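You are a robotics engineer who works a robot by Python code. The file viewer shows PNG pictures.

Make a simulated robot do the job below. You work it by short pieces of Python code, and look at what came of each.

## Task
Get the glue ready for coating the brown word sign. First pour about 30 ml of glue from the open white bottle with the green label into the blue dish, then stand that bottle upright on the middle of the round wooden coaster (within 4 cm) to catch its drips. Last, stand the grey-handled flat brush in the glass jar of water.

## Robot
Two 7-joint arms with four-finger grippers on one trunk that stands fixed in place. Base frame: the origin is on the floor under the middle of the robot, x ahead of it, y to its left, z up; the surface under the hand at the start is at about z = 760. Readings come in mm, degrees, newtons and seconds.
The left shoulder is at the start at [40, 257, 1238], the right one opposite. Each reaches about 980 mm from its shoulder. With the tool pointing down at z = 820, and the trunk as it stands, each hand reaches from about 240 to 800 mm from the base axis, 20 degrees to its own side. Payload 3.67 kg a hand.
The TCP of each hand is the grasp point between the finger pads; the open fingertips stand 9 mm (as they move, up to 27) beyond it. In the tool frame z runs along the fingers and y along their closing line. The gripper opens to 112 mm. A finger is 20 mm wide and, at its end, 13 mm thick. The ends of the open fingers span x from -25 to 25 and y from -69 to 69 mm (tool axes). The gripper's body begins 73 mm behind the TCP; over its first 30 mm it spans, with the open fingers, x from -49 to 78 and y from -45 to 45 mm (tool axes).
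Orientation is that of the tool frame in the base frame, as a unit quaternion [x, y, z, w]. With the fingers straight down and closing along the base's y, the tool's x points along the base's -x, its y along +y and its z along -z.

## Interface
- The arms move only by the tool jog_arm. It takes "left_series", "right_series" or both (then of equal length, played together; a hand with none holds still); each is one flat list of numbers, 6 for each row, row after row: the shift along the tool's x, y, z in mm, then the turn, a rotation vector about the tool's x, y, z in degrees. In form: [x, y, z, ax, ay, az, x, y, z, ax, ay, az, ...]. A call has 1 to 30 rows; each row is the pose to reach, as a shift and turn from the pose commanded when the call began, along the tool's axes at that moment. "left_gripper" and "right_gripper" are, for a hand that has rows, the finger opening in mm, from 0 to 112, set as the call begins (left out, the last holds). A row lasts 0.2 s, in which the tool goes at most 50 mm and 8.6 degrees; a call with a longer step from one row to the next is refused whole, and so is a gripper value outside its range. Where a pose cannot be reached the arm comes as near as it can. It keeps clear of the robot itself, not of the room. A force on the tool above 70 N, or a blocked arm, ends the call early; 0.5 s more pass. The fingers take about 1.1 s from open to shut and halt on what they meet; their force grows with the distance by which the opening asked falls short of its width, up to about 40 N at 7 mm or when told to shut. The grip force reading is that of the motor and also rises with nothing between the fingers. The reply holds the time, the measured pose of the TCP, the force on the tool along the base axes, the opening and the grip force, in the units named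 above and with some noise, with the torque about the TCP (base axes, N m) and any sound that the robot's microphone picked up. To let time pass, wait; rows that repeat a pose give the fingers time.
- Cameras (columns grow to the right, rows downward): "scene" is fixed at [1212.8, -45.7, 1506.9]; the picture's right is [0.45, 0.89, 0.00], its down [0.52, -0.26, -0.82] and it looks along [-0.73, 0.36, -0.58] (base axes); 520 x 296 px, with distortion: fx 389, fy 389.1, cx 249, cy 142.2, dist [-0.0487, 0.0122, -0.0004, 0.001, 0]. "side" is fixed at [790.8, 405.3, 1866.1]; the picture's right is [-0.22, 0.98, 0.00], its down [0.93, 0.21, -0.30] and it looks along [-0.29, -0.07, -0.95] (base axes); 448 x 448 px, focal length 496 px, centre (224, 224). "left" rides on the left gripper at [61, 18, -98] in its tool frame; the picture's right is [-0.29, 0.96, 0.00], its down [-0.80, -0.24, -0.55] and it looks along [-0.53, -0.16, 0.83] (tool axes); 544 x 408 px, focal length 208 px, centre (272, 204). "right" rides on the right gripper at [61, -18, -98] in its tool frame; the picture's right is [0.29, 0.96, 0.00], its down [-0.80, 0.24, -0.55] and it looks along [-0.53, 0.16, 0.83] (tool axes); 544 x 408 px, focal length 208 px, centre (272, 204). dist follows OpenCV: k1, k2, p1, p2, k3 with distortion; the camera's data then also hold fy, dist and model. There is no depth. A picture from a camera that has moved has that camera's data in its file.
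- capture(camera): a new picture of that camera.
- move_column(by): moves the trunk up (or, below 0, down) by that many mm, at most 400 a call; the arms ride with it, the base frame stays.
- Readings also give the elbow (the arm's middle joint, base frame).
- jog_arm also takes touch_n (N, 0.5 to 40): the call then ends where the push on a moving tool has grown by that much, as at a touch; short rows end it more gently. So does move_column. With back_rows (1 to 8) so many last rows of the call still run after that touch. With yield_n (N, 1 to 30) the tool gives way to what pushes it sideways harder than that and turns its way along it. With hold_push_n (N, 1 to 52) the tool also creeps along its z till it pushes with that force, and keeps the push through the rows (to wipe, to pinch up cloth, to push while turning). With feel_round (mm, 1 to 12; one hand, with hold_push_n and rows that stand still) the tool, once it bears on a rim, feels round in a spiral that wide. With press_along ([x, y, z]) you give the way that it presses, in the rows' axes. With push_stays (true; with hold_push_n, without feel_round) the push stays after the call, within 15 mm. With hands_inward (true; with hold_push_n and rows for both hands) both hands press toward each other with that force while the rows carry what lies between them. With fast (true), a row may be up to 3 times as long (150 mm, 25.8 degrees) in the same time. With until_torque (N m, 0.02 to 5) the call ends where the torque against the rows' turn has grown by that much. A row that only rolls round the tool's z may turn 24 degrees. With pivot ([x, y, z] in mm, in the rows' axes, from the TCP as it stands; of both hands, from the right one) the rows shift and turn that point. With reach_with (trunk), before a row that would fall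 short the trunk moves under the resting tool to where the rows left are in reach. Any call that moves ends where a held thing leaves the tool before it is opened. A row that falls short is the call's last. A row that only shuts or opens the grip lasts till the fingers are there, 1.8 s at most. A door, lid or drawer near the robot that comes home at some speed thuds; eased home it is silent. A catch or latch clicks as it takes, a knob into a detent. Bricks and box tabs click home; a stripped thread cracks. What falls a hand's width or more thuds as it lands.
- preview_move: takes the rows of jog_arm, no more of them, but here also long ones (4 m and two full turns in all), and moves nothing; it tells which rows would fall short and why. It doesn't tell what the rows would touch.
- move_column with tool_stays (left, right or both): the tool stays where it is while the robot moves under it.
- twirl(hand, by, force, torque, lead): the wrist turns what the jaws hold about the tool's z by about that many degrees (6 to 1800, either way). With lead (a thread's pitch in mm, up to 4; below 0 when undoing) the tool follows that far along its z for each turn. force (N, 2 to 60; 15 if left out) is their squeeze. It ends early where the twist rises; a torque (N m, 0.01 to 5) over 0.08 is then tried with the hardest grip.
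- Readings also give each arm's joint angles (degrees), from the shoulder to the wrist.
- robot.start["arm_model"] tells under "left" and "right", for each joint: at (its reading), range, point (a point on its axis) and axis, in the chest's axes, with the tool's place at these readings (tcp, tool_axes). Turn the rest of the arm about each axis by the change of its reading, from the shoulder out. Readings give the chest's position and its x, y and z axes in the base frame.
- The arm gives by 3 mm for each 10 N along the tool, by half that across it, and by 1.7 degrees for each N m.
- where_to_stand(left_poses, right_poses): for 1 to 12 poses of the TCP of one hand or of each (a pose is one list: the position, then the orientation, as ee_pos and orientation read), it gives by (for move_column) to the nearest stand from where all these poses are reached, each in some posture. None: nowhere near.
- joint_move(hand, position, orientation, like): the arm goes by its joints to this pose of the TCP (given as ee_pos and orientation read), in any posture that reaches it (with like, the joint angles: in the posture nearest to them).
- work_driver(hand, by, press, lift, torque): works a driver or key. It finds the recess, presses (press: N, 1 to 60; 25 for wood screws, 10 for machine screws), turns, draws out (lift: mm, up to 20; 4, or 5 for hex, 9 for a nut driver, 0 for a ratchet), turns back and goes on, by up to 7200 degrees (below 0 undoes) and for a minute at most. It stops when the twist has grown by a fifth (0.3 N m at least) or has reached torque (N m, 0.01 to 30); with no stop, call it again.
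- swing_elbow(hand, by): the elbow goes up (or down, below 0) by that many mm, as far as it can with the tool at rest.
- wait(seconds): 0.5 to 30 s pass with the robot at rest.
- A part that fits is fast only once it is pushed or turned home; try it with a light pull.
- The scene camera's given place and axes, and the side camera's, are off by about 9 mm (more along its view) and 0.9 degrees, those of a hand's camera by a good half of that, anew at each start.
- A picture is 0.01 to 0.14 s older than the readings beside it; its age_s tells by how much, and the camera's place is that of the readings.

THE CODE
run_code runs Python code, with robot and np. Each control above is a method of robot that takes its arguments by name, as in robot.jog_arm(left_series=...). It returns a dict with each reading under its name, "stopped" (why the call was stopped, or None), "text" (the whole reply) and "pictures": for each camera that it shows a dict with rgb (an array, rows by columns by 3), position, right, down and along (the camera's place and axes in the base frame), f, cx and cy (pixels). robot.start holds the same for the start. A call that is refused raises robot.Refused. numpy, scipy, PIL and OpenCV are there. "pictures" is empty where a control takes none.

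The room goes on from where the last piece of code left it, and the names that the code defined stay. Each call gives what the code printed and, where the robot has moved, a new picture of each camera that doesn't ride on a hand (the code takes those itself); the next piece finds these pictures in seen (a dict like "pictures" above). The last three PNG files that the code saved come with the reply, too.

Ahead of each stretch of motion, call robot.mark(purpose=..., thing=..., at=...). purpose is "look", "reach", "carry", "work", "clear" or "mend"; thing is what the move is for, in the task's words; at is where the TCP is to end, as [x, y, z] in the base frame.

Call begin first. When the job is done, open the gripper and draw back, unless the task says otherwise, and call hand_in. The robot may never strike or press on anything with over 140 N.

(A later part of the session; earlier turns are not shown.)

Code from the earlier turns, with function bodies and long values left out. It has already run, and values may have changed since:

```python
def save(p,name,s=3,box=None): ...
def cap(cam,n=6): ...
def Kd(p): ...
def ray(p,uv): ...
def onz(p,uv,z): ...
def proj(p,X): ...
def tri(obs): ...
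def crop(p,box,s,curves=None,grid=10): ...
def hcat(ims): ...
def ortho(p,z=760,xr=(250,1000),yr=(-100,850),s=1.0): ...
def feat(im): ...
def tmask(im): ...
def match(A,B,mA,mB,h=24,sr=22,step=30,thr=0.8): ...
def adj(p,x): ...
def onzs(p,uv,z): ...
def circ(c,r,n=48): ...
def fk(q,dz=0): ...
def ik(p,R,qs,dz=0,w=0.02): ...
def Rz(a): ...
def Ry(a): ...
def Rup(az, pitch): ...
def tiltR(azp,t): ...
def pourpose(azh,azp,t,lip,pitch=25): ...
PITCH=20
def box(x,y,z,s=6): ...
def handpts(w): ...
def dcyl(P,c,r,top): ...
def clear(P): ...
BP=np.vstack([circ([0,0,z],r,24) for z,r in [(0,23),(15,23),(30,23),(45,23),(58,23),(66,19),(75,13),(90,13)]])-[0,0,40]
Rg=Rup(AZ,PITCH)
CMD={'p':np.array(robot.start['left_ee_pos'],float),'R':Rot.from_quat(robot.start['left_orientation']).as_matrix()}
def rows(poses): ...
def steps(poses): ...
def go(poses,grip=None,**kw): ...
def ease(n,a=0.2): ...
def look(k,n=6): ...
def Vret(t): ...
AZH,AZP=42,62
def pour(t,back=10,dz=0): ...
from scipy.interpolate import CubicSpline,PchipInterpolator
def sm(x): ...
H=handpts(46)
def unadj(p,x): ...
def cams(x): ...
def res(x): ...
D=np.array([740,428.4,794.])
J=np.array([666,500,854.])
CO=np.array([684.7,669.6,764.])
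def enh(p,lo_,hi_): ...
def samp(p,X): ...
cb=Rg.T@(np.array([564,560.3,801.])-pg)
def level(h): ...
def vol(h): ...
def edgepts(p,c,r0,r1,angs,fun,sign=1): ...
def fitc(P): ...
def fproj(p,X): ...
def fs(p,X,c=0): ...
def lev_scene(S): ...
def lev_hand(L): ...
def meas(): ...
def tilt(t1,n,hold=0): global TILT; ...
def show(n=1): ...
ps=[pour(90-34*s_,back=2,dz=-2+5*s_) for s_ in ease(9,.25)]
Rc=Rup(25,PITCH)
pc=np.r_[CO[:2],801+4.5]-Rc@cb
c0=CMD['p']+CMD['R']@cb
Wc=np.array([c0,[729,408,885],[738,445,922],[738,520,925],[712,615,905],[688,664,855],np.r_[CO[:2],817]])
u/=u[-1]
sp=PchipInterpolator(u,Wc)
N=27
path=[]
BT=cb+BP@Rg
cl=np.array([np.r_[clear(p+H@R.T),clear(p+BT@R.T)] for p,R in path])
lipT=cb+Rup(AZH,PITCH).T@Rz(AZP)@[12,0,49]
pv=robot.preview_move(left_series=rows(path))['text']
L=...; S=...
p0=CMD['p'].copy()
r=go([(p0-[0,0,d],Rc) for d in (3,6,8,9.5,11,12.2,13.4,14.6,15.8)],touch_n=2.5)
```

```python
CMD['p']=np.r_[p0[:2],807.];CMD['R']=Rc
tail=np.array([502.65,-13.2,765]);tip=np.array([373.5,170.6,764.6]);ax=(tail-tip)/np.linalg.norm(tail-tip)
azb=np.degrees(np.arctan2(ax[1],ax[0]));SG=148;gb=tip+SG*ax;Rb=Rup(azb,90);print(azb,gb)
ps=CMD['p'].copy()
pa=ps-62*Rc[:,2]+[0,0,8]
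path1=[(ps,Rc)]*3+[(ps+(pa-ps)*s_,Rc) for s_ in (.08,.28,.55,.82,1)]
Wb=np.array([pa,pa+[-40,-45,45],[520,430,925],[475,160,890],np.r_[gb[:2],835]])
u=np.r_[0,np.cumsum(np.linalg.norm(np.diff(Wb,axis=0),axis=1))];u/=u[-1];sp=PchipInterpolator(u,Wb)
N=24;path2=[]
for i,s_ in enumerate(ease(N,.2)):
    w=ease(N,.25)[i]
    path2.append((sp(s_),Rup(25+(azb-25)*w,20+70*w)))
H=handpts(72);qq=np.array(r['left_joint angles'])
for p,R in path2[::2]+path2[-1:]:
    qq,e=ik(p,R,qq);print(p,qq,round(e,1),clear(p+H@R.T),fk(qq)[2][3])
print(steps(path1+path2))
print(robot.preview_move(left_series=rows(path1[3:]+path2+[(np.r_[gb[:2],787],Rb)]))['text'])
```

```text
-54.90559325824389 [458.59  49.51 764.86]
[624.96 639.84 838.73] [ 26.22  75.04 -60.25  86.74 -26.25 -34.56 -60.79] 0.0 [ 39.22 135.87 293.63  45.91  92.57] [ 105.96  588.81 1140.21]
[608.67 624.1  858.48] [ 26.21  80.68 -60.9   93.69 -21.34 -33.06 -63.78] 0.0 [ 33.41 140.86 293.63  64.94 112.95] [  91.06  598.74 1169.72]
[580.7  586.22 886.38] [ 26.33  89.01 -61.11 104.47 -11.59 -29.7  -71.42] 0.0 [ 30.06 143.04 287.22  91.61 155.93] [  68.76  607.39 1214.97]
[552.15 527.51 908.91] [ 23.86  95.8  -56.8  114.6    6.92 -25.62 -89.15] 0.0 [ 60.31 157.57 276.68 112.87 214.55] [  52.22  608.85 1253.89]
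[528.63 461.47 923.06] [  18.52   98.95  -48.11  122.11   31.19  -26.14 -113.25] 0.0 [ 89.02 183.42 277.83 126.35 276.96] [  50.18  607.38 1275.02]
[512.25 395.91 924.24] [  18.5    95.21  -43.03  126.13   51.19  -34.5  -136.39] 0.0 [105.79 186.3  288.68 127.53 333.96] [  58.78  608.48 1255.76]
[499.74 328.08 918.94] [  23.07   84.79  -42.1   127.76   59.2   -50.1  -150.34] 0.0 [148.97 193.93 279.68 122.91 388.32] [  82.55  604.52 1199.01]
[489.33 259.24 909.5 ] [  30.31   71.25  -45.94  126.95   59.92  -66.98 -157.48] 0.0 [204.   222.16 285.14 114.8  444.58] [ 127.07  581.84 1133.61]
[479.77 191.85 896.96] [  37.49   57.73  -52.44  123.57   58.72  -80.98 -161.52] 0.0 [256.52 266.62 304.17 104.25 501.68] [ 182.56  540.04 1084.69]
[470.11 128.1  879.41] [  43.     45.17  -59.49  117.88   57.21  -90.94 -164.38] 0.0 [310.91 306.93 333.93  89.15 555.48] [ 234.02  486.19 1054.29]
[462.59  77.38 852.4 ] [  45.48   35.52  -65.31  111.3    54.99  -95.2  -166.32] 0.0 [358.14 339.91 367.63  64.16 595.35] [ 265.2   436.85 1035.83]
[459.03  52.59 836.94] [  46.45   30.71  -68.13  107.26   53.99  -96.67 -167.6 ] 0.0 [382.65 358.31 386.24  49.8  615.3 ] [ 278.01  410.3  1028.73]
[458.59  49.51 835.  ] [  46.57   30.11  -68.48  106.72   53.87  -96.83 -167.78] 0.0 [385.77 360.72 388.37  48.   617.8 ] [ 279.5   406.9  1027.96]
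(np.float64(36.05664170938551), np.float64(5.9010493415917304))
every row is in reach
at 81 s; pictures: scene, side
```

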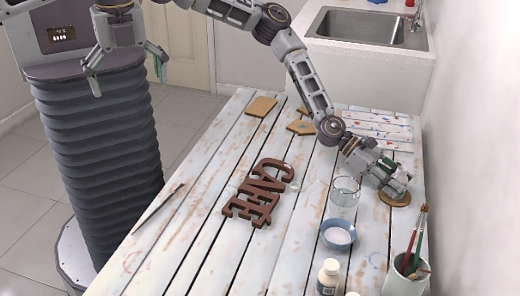

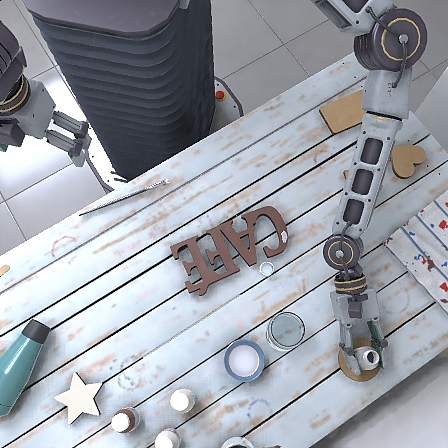

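```python
robot.mark(purpose='clear',thing='glue bottle on the coaster',at=[float(v) for v in pa])
r=go(path1,grip=72)
if not r['stopped']:
    robot.mark(purpose='reach',thing='grey-handled flat brush',at=[float(gb[0]),float(gb[1]),788.])
    r=go(path2,grip=36)
print(r['text'])
L=look('left',3);S=look('scene',3);Dd=look('side',3)
crop(L,(0,0,544,408),3,[np.array([tail,tip]),np.array([gb])],50).save('a.png')
hcat([crop(S,(305,130,425,260),7,[level(10.1)]),crop(Dd,(212,290,392,400),6,[level(10.1)])]).save('b.png')
```

```text
t 83.0 stop None pos [626.1 640.8 839.7] err [-0.94 -0.88  3.49] [-0.24  0.22  0.24] F [0.4, 0.3, -0.6] w 71.8 0.1 q [25.4, 75.7, -59.3, 88.1, -25.5, -35.8, -61.2]
t 88.8 stop None pos [458.7  49.4 837.5] err [ 0.11 -0.11  2.5 ] [-0.2   0.11  0.14] F [-0.4, -0.2, 0.4] w 35.9 0.0 q [50.3, 31.5, -72.2, 107.9, 56.7, -95.0, -165.2]
t: 88.8
left_ee_pos: [458.7, 49.4, 837.5]
left_orientation: [0.888, -0.46, 0.0, 0.002]
left_force: [-0.4, -0.2, 0.4]
left_ft_torque: [-0.02, -0.01, -0.01]
left_gripper_width: 35.9
left_grip_force: 0.0
left_joint angles: [50.3, 31.5, -72.2, 107.9, 56.7, -95.0, -165.2]
left_elbow: [288.3, 414.7, 1041.4]
right_ee_pos: [505.0, 50.4, 1169.8]
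right_orientation: [0.0, 1.0, -0.001, 0.0]
right_force: [0.8, 0.2, -0.4]
right_ft_torque: [-0.02, -0.01, -0.02]
right_gripper_width: 112.3
right_grip_force: 0.1
right_joint angles: [95.0, 14.8, -74.5, 91.0, -84.8, 106.6, -102.5]
right_elbow: [383.9, -316.4, 1280.7]
left joints allow a turn about the tool's z of: [10.0, -360.0]
trunk travel left (down, up): [-359.0, 154.0]
chest position: [5.3, 0.8, 1236.2]
chest axes: [[1.0, 0.0, -0.0048], [0.0, 1.0, -0.0005], [0.0048, 0.0005, 1.0]]
at 89 s; pictures: scene, side, a.png, b.png
```

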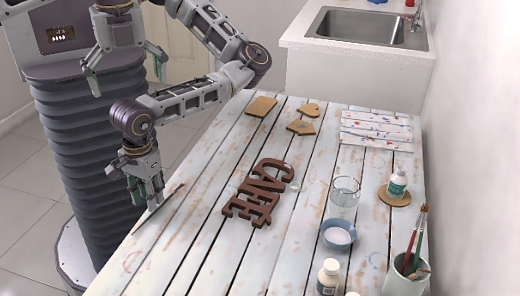

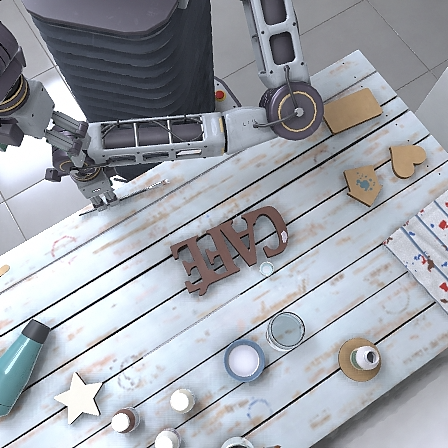

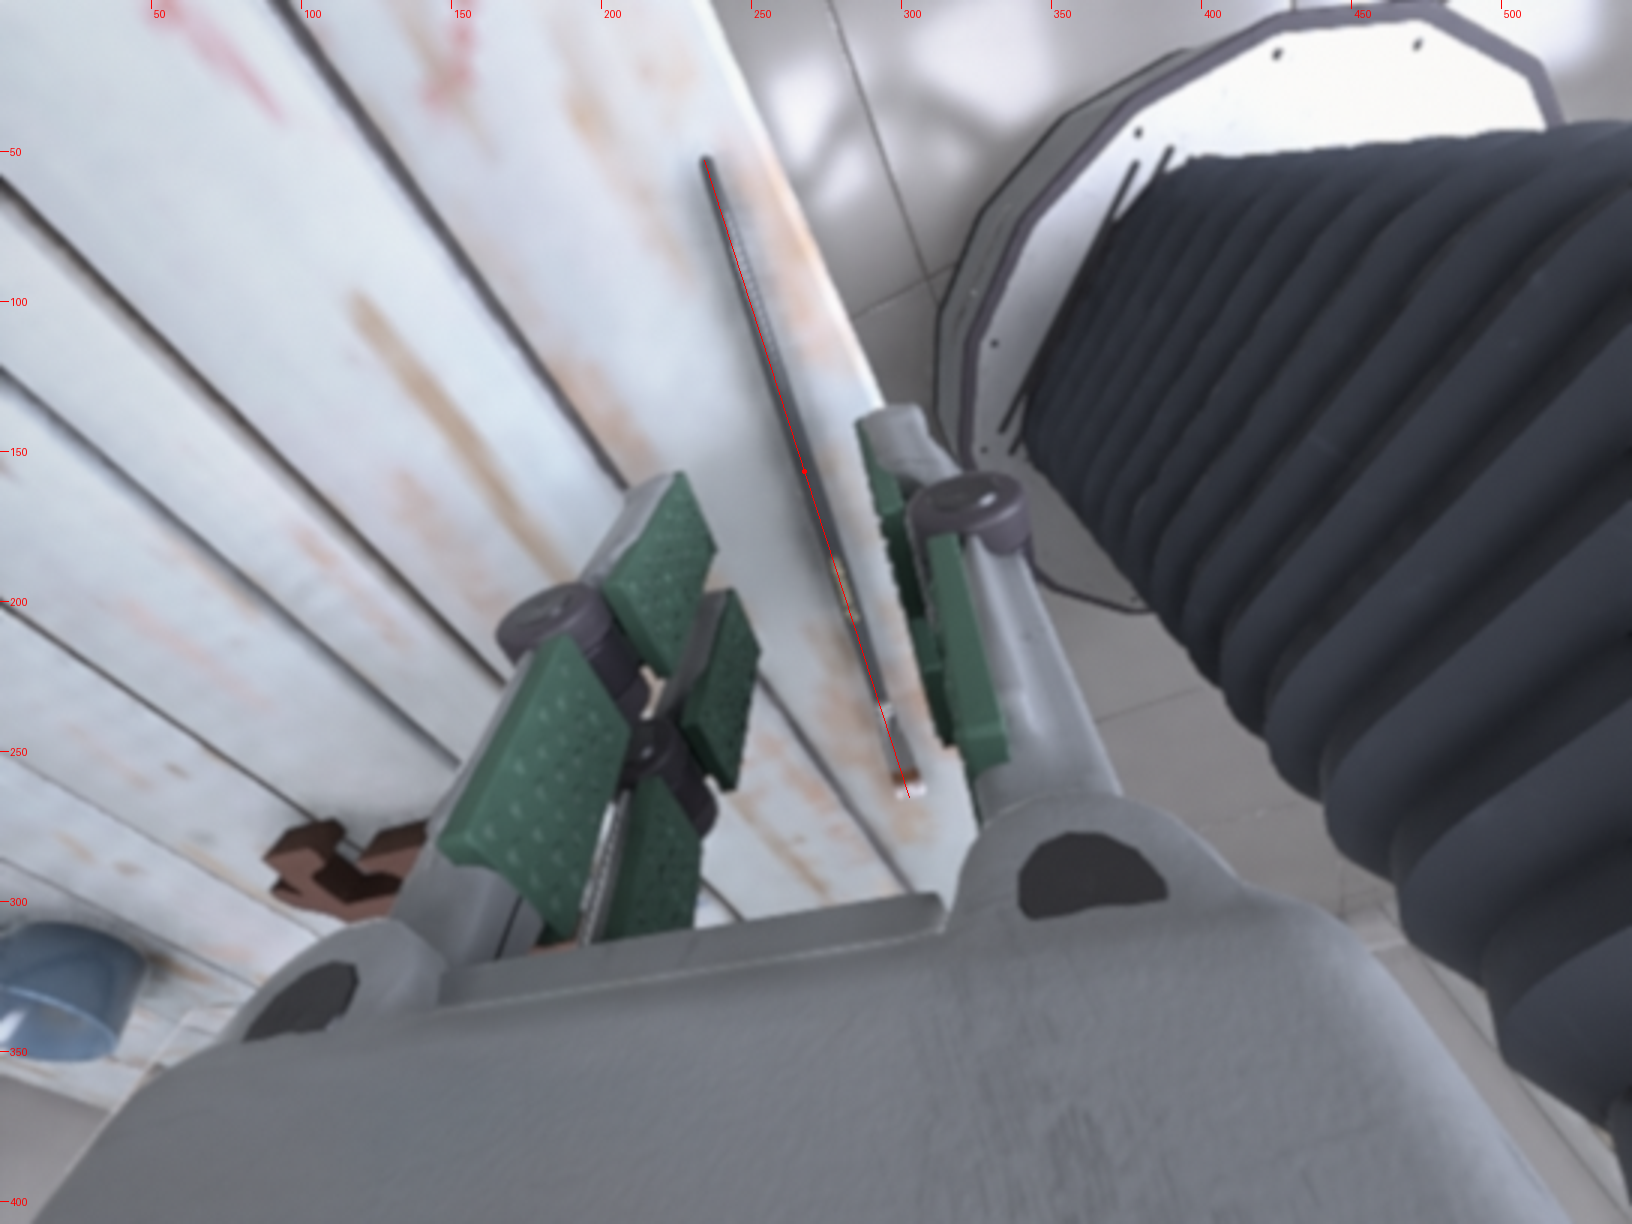

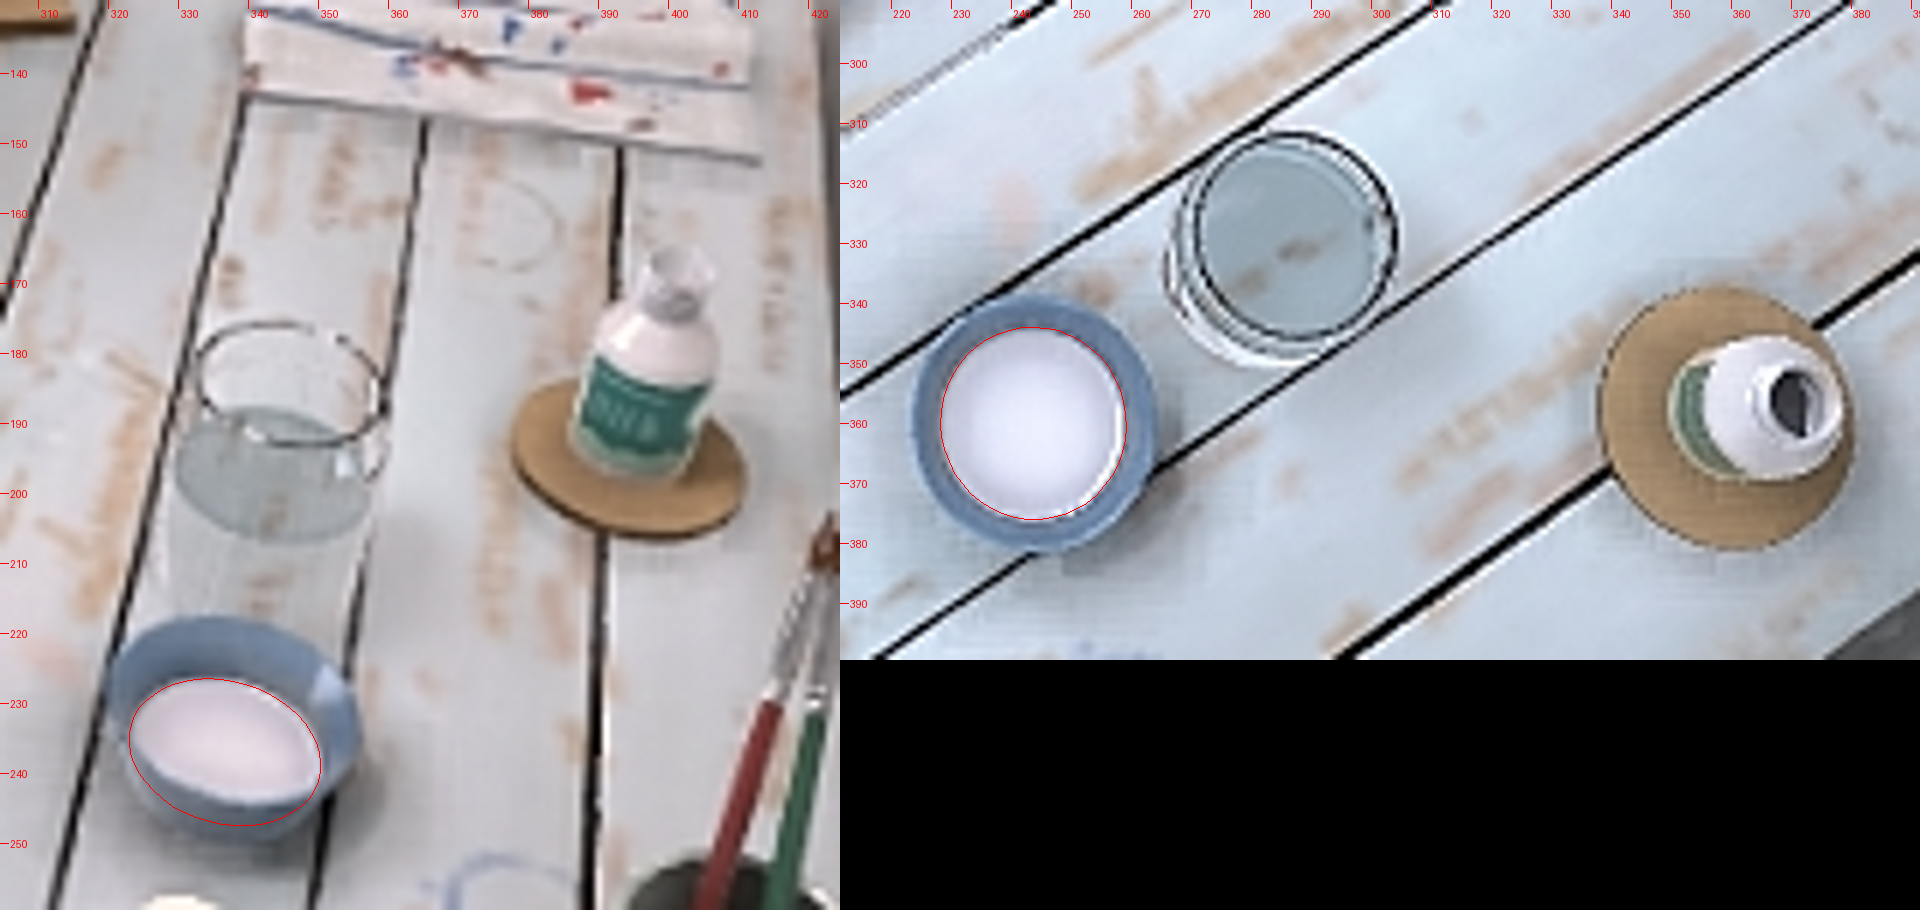

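```python
zs=[830,820,810,800,795,792.5]+list(np.arange(791,780,-1.3))
r=go([(np.r_[gb[:2],z],Rb) for z in zs],grip=24,touch_n=3)
L=look('left',1)
crop(L,(150,0,400,320),4,[np.array([gb])],50).save('a.png')
```

```text
t 92.8 stop stopped in row 14 (left hand): the force on the tool changed by as much as was asked; the commanded pose now lies on the row's line, as far along as the tool got pos [459.2  49.3 787.1] err [ 0.61 -0.21  6.5 ] [-0.05  0.15  0.14] F [0.2, 0.6, 1.7] w 24.0 0.1 q [47.8, 30.9, -74.9, 103.8, 53.4, -90.0, -166.8]
at 93 s; pictures: scene, side, a.png
```

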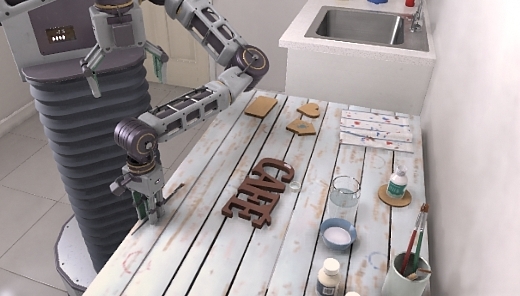

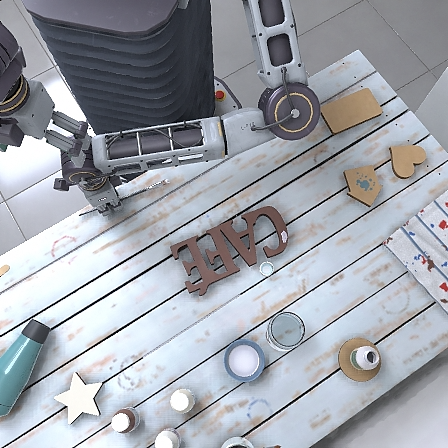

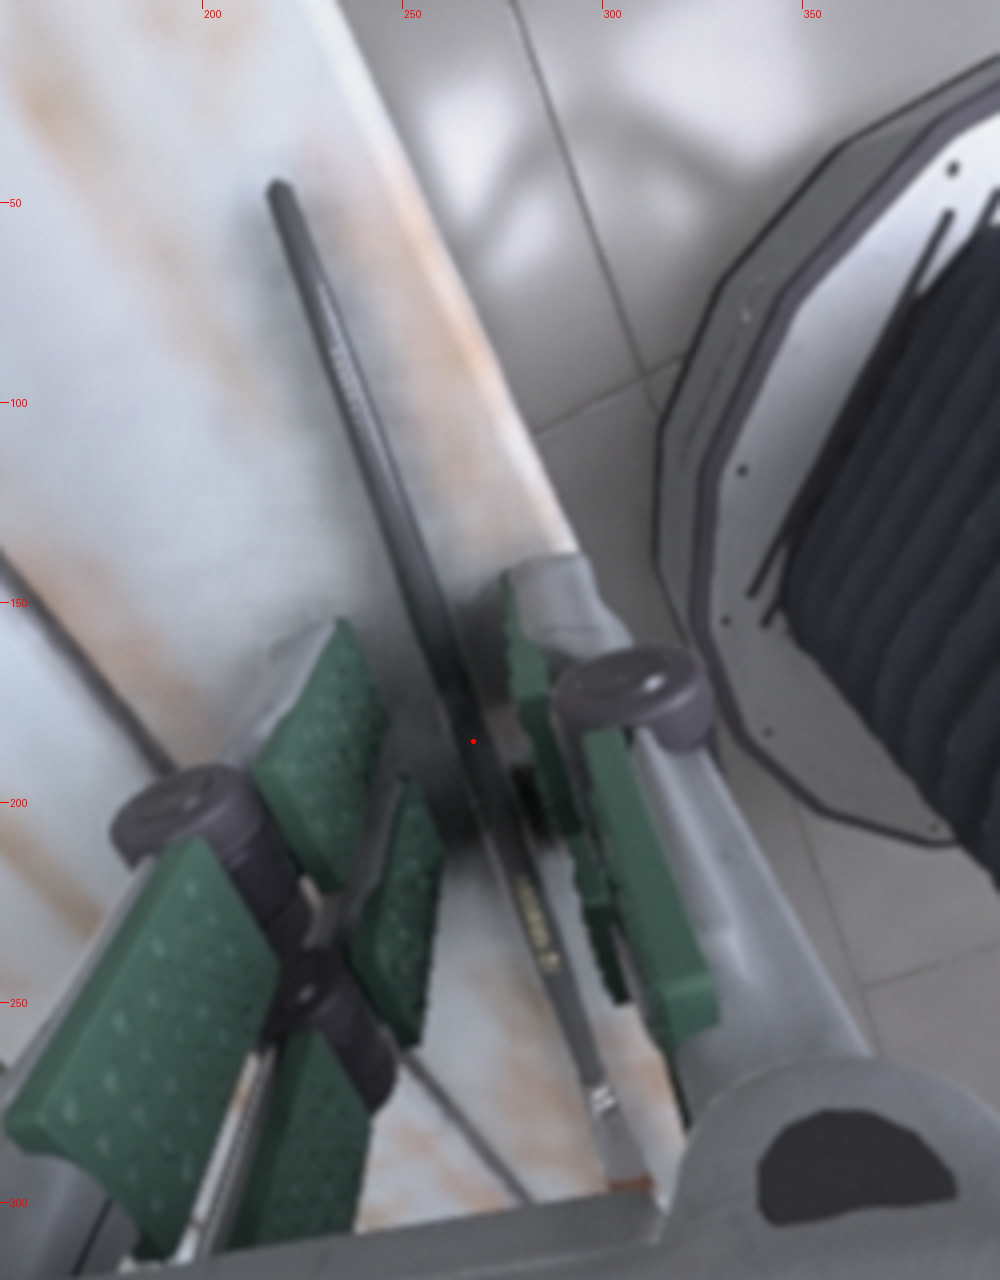

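```python
CMD['p']=np.r_[gb[:2],786.];CMD['R']=Rb
r=go([(np.r_[gb[:2],787.],Rb)]*3,grip=2)
L=look('left',1)
crop(L,(150,0,400,320),4,[np.array([gb])],50).save('a.png')
Lgb=L
```

```text
t 94.0 stop None pos [459.8  50.  788.1] err [1.21 0.49 1.1 ] [-0.15  0.21  0.14] F [-0.1, 0.1, -0.3] w 7.5 40.0 q [47.8, 30.9, -74.8, 103.7, 53.6, -90.0, -166.9]
at 94 s; pictures: scene, side, a.png
```

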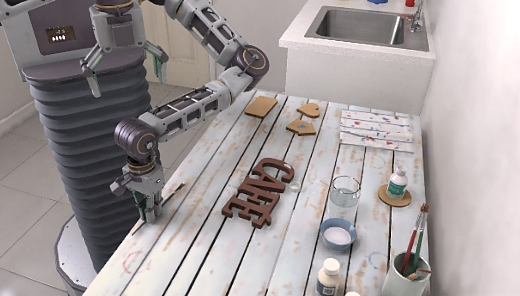

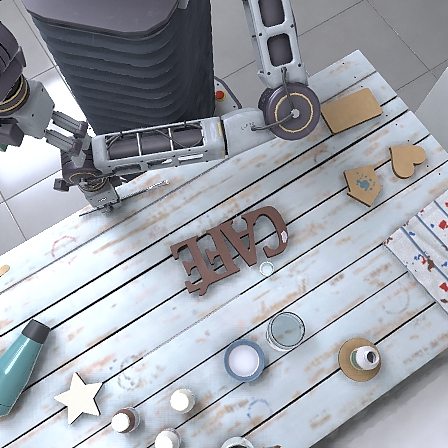

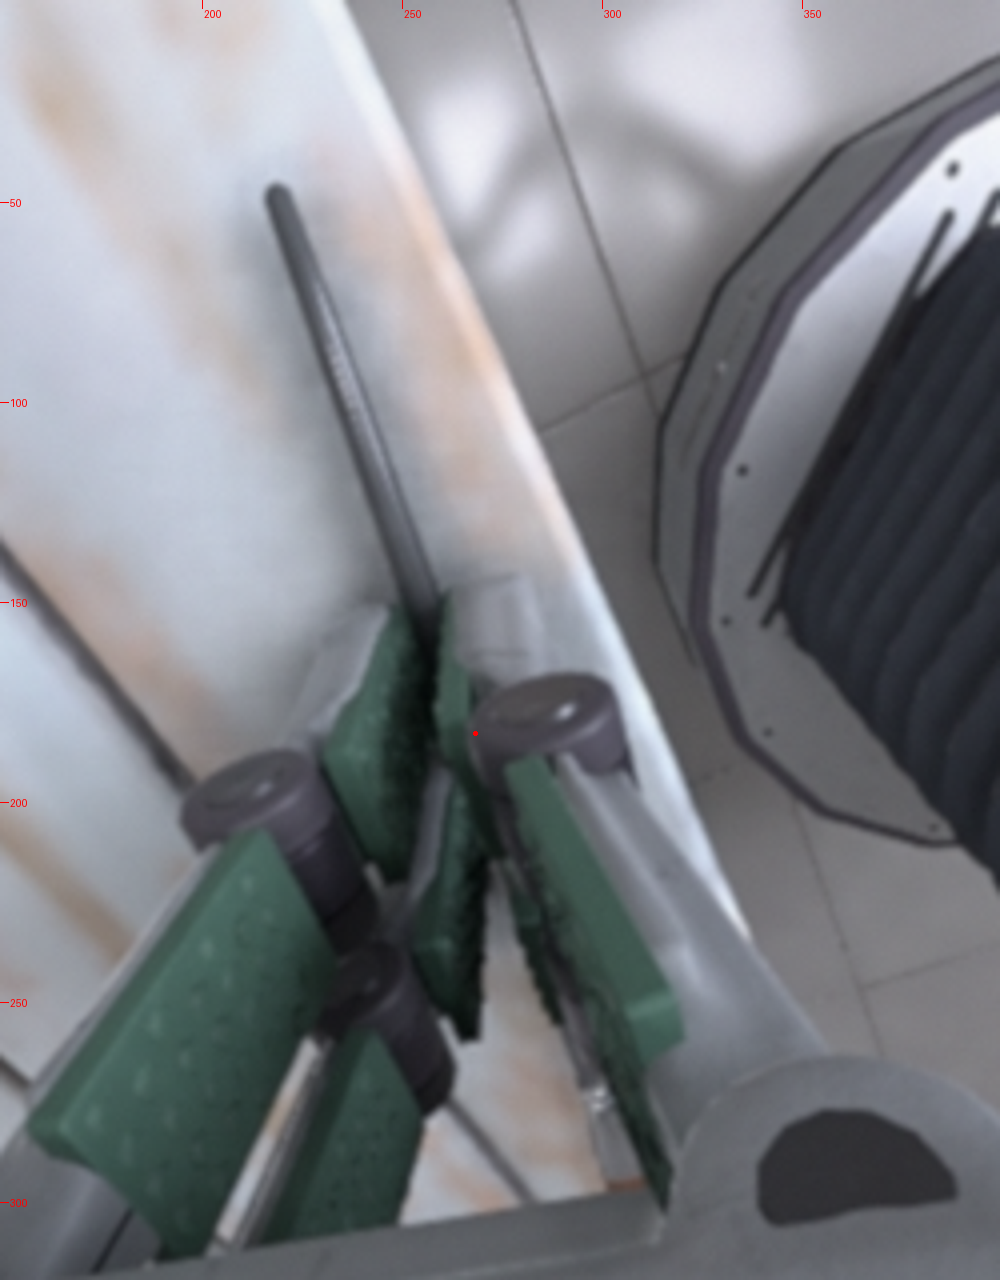

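```python
tipT=np.array([-SG,0,23.]);tailT=np.array([224.6-SG,0,23.]);AJ=15;dj=Rz(AJ)[:,0]
def jarpose(off,z,pitch):
    R=Rup(AJ,pitch);return np.r_[J[:2],z]+off*dj-R@tipT,R
pe,Re=jarpose(0,880,27);ps=CMD['p'].copy()
Wb=np.array([ps,ps+[1,3,35],[490,150,900],[590,360,1005],pe])
u=np.r_[0,np.cumsum(np.linalg.norm(np.diff(Wb,axis=0),axis=1))];u/=u[-1];sp=PchipInterpolator(u,Wb)
N=26;path=[]
for s_ in ease(N,.3):
    w=sm((s_-.04)/.96);path.append((sp(s_),Rup(azb+(AJ-azb)*w,90+(27-90)*w)))
print(steps(path),pe)
tp=np.array([p+R@tipT for p,R in path]);print(tp[::2])
wr=np.array([p-R[:,2]*222 for p,R in path]);dm=np.linalg.norm(wr-[504,110,1160],axis=1).min();print('wrist to right finger',dm)
pv=robot.preview_move(left_series=rows(path+[jarpose(-27,762,30)]))['text'];print(pv)
if pv.startswith('every') and dm>110:
    robot.mark(purpose='carry',thing='grey-handled flat brush into the glass jar of water',at=[float(v) for v in jarpose(-27,766,30)[0]])
    r=go(path)
```

```text
(np.float64(37.03756497187423), np.float64(8.064396496517542)) [ 711.11  512.09 1022.31]
[[373.51 170.62 766.34]
 [373.87 171.7  784.69]
 [375.25 178.37 812.08]
 [381.1  211.07 838.05]
 [390.34 255.15 856.24]
 [404.3  285.1  868.87]
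 [431.23 312.03 878.01]
 [472.57 341.42 882.31]
 [524.2  377.58 880.02]
 [580.55 421.09 878.96]
 [624.28 459.09 879.55]
 [651.6  485.22 879.93]
 [664.44 498.36 880.  ]]
wrist to right finger 73.38110940496159
every row is in reach
at 94 s; pictures: scene, side
```

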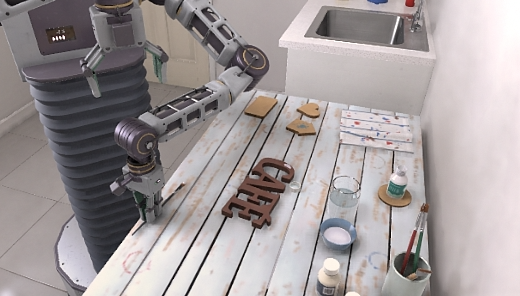

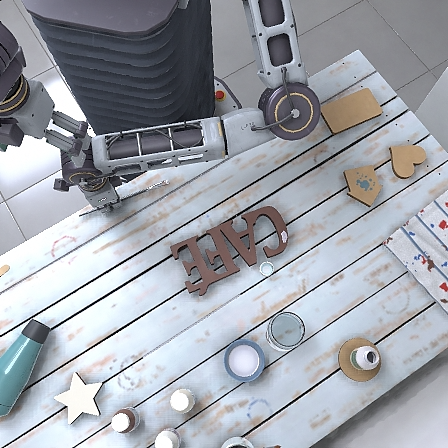

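```python
Wb=np.array([ps,ps+[0,4,25],[468,125,835],[500,235,890],[595,390,995],pe])
u=np.r_[0,np.cumsum(np.linalg.norm(np.diff(Wb,axis=0),axis=1))];u/=u[-1];sp=PchipInterpolator(u,Wb)
path=[]
for s_ in ease(N,.28):
    w=.5*sm((s_-.05)/.95)+.5*np.clip((s_-.05)/.95,0,1);path.append((sp(s_),Rup(azb+(AJ-azb)*w,90+(27-90)*w)))
print(steps(path))
tp=np.array([p+R@tipT for p,R in path]);print(tp[::2])
wr=np.array([p-R[:,2]*222 for p,R in path]);dm=np.linalg.norm(wr-[490,115,1160],axis=1).min();print('wrist to right finger',dm)
pv=robot.preview_move(left_series=rows(path+[jarpose(-27,762,30)]))['text'];print(pv)
if pv.startswith('every') and dm>110:
    robot.mark(purpose='carry',thing='grey-handled flat brush into the glass jar of water',at=[float(v) for v in jarpose(-27,766,30)[0]])
    r=go(path)
    L=look('left',3);S=look('scene',3);Dd=look('side',3)
    ln=[np.array([CMD['p']+CMD['R']@tipT]),np.array([CMD['p']+CMD['R']@tailT]),circ(J,33)]
    crop(L,(0,0,544,408),2.5,ln,50).save('a.png')
    hcat([crop(S,(290,60,420,230),6,ln),crop(Dd,(230,260,360,400),7,ln)]).save('b.png')
```

```text
(np.float64(33.70516610206412), np.float64(6.605523694727629))
[[373.5  170.64 766.61]
 [373.5  173.36 785.56]
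 [372.46 192.86 796.13]
 [373.17 240.82 799.92]
 [378.67 281.17 810.15]
 [393.07 312.78 821.46]
 [419.78 338.03 838.81]
 [459.31 362.67 858.54]
 [508.22 392.   870.7 ]
 [564.01 428.2  875.57]
 [613.73 462.12 879.36]
 [647.29 486.17 880.35]
 [663.93 498.46 880.08]]
wrist to right finger 112.74140059200721
every row is in reach
t 100.1 stop None pos [ 711.   513.4 1024.2] err [-0.11  1.31  1.89] [-0.08 -0.03  0.31] F [-0.5, -1.8, -0.9] w 7.5 39.7 q [38.9, 73.0, -45.6, 101.2, 22.8, -43.8, -116.4]
at 100 s; pictures: scene, side, a.png, b.png
```

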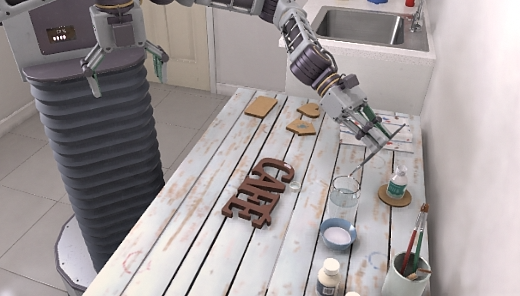

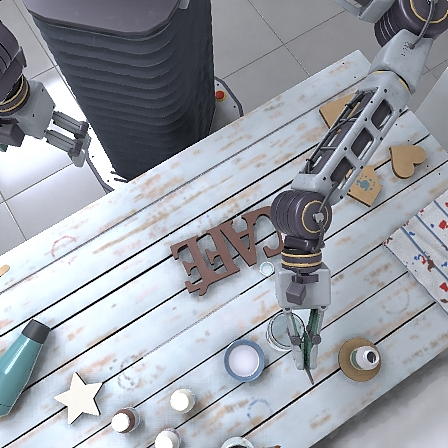

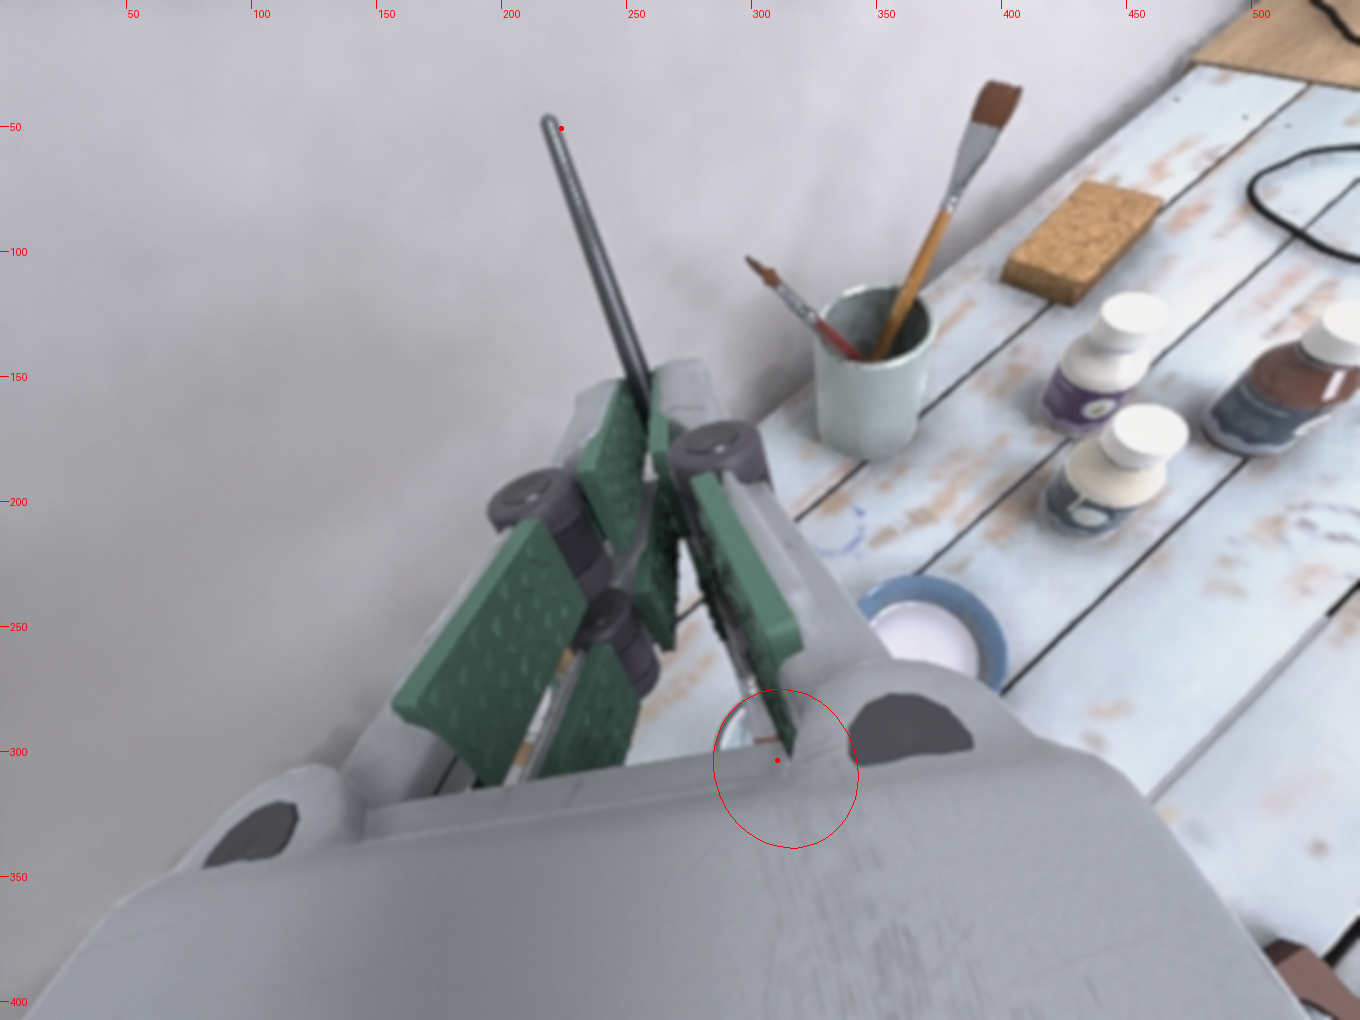

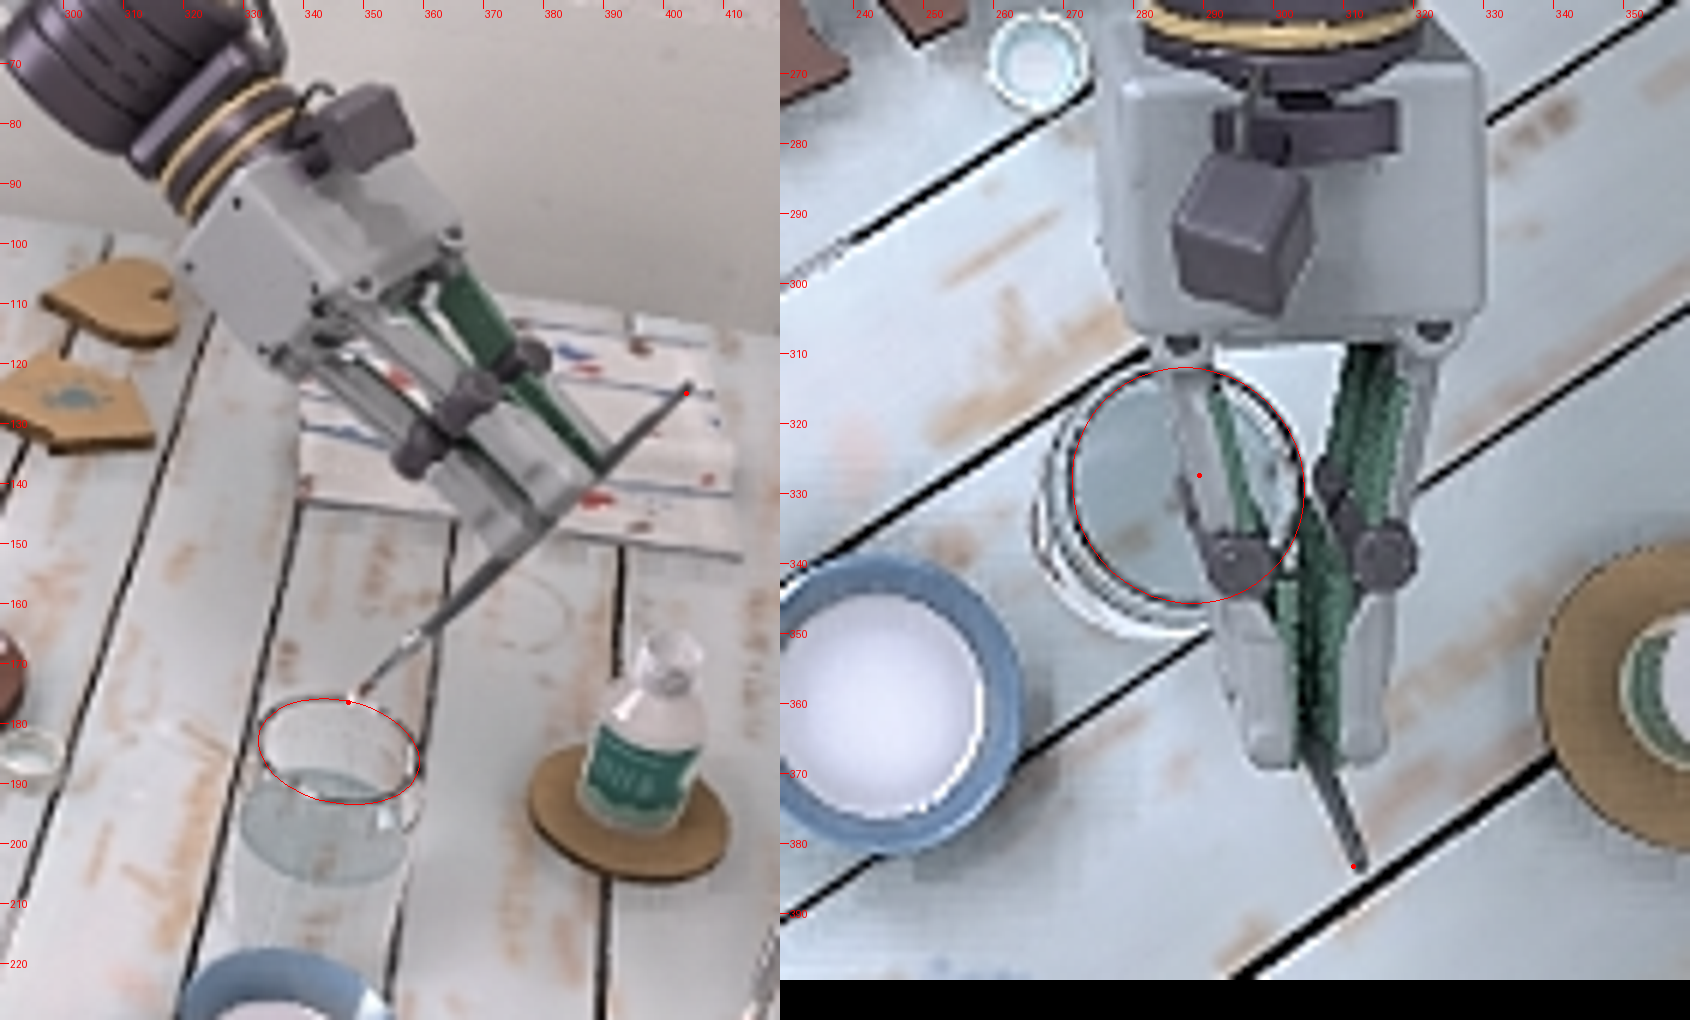

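```python
r=go([jarpose(-26*s_,880-102*s_,27+1.5*s_) for s_ in ease(10,.35)])
if not r['stopped']:
    r=go([jarpose(-26,z,28.5) for z in np.arange(776,760.5,-1.5)],touch_n=2)
L=look('left',3);S=look('scene',3);Dd=look('side',3)
pm=np.array(r['left_ee_pos']);print(pm+CMD['R']@tipT)
ln=[np.array([pm+CMD['R']@tipT]),np.array([pm+CMD['R']@tailT])]
crop(L,(0,0,544,408),2.5,ln,50).save('a.png')
hcat([crop(S,(290,110,420,250),7,ln),crop(Dd,(230,260,360,400),7,ln)]).save('b.png')
```

```text
t 102.4 stop None pos [688.9 506.4 919.5] err [-0.68  0.08  0.46] [-0.29 -0.05  0.33] F [0.9, -0.1, 0.2] w 7.5 40.4 q [29.8, 70.5, -47.5, 98.9, 9.9, -39.1, -105.2]
t 105.3 stop stopped in row 11 (left hand): the force on the tool changed by as much as was asked; the commanded pose now lies on the row's line, as far along as the tool got pos [688.2 506.9 905.4] err [-1.38  0.58  3.36] [-0.31  0.05  0.34] F [-0.1, -0.3, 1.5] w 7.5 39.9 q [29.1, 69.5, -47.7, 97.5, 8.3, -38.3, -104.2]
[639.47 492.81 764.47]
at 105 s; pictures: scene, side, a.png, b.png
```

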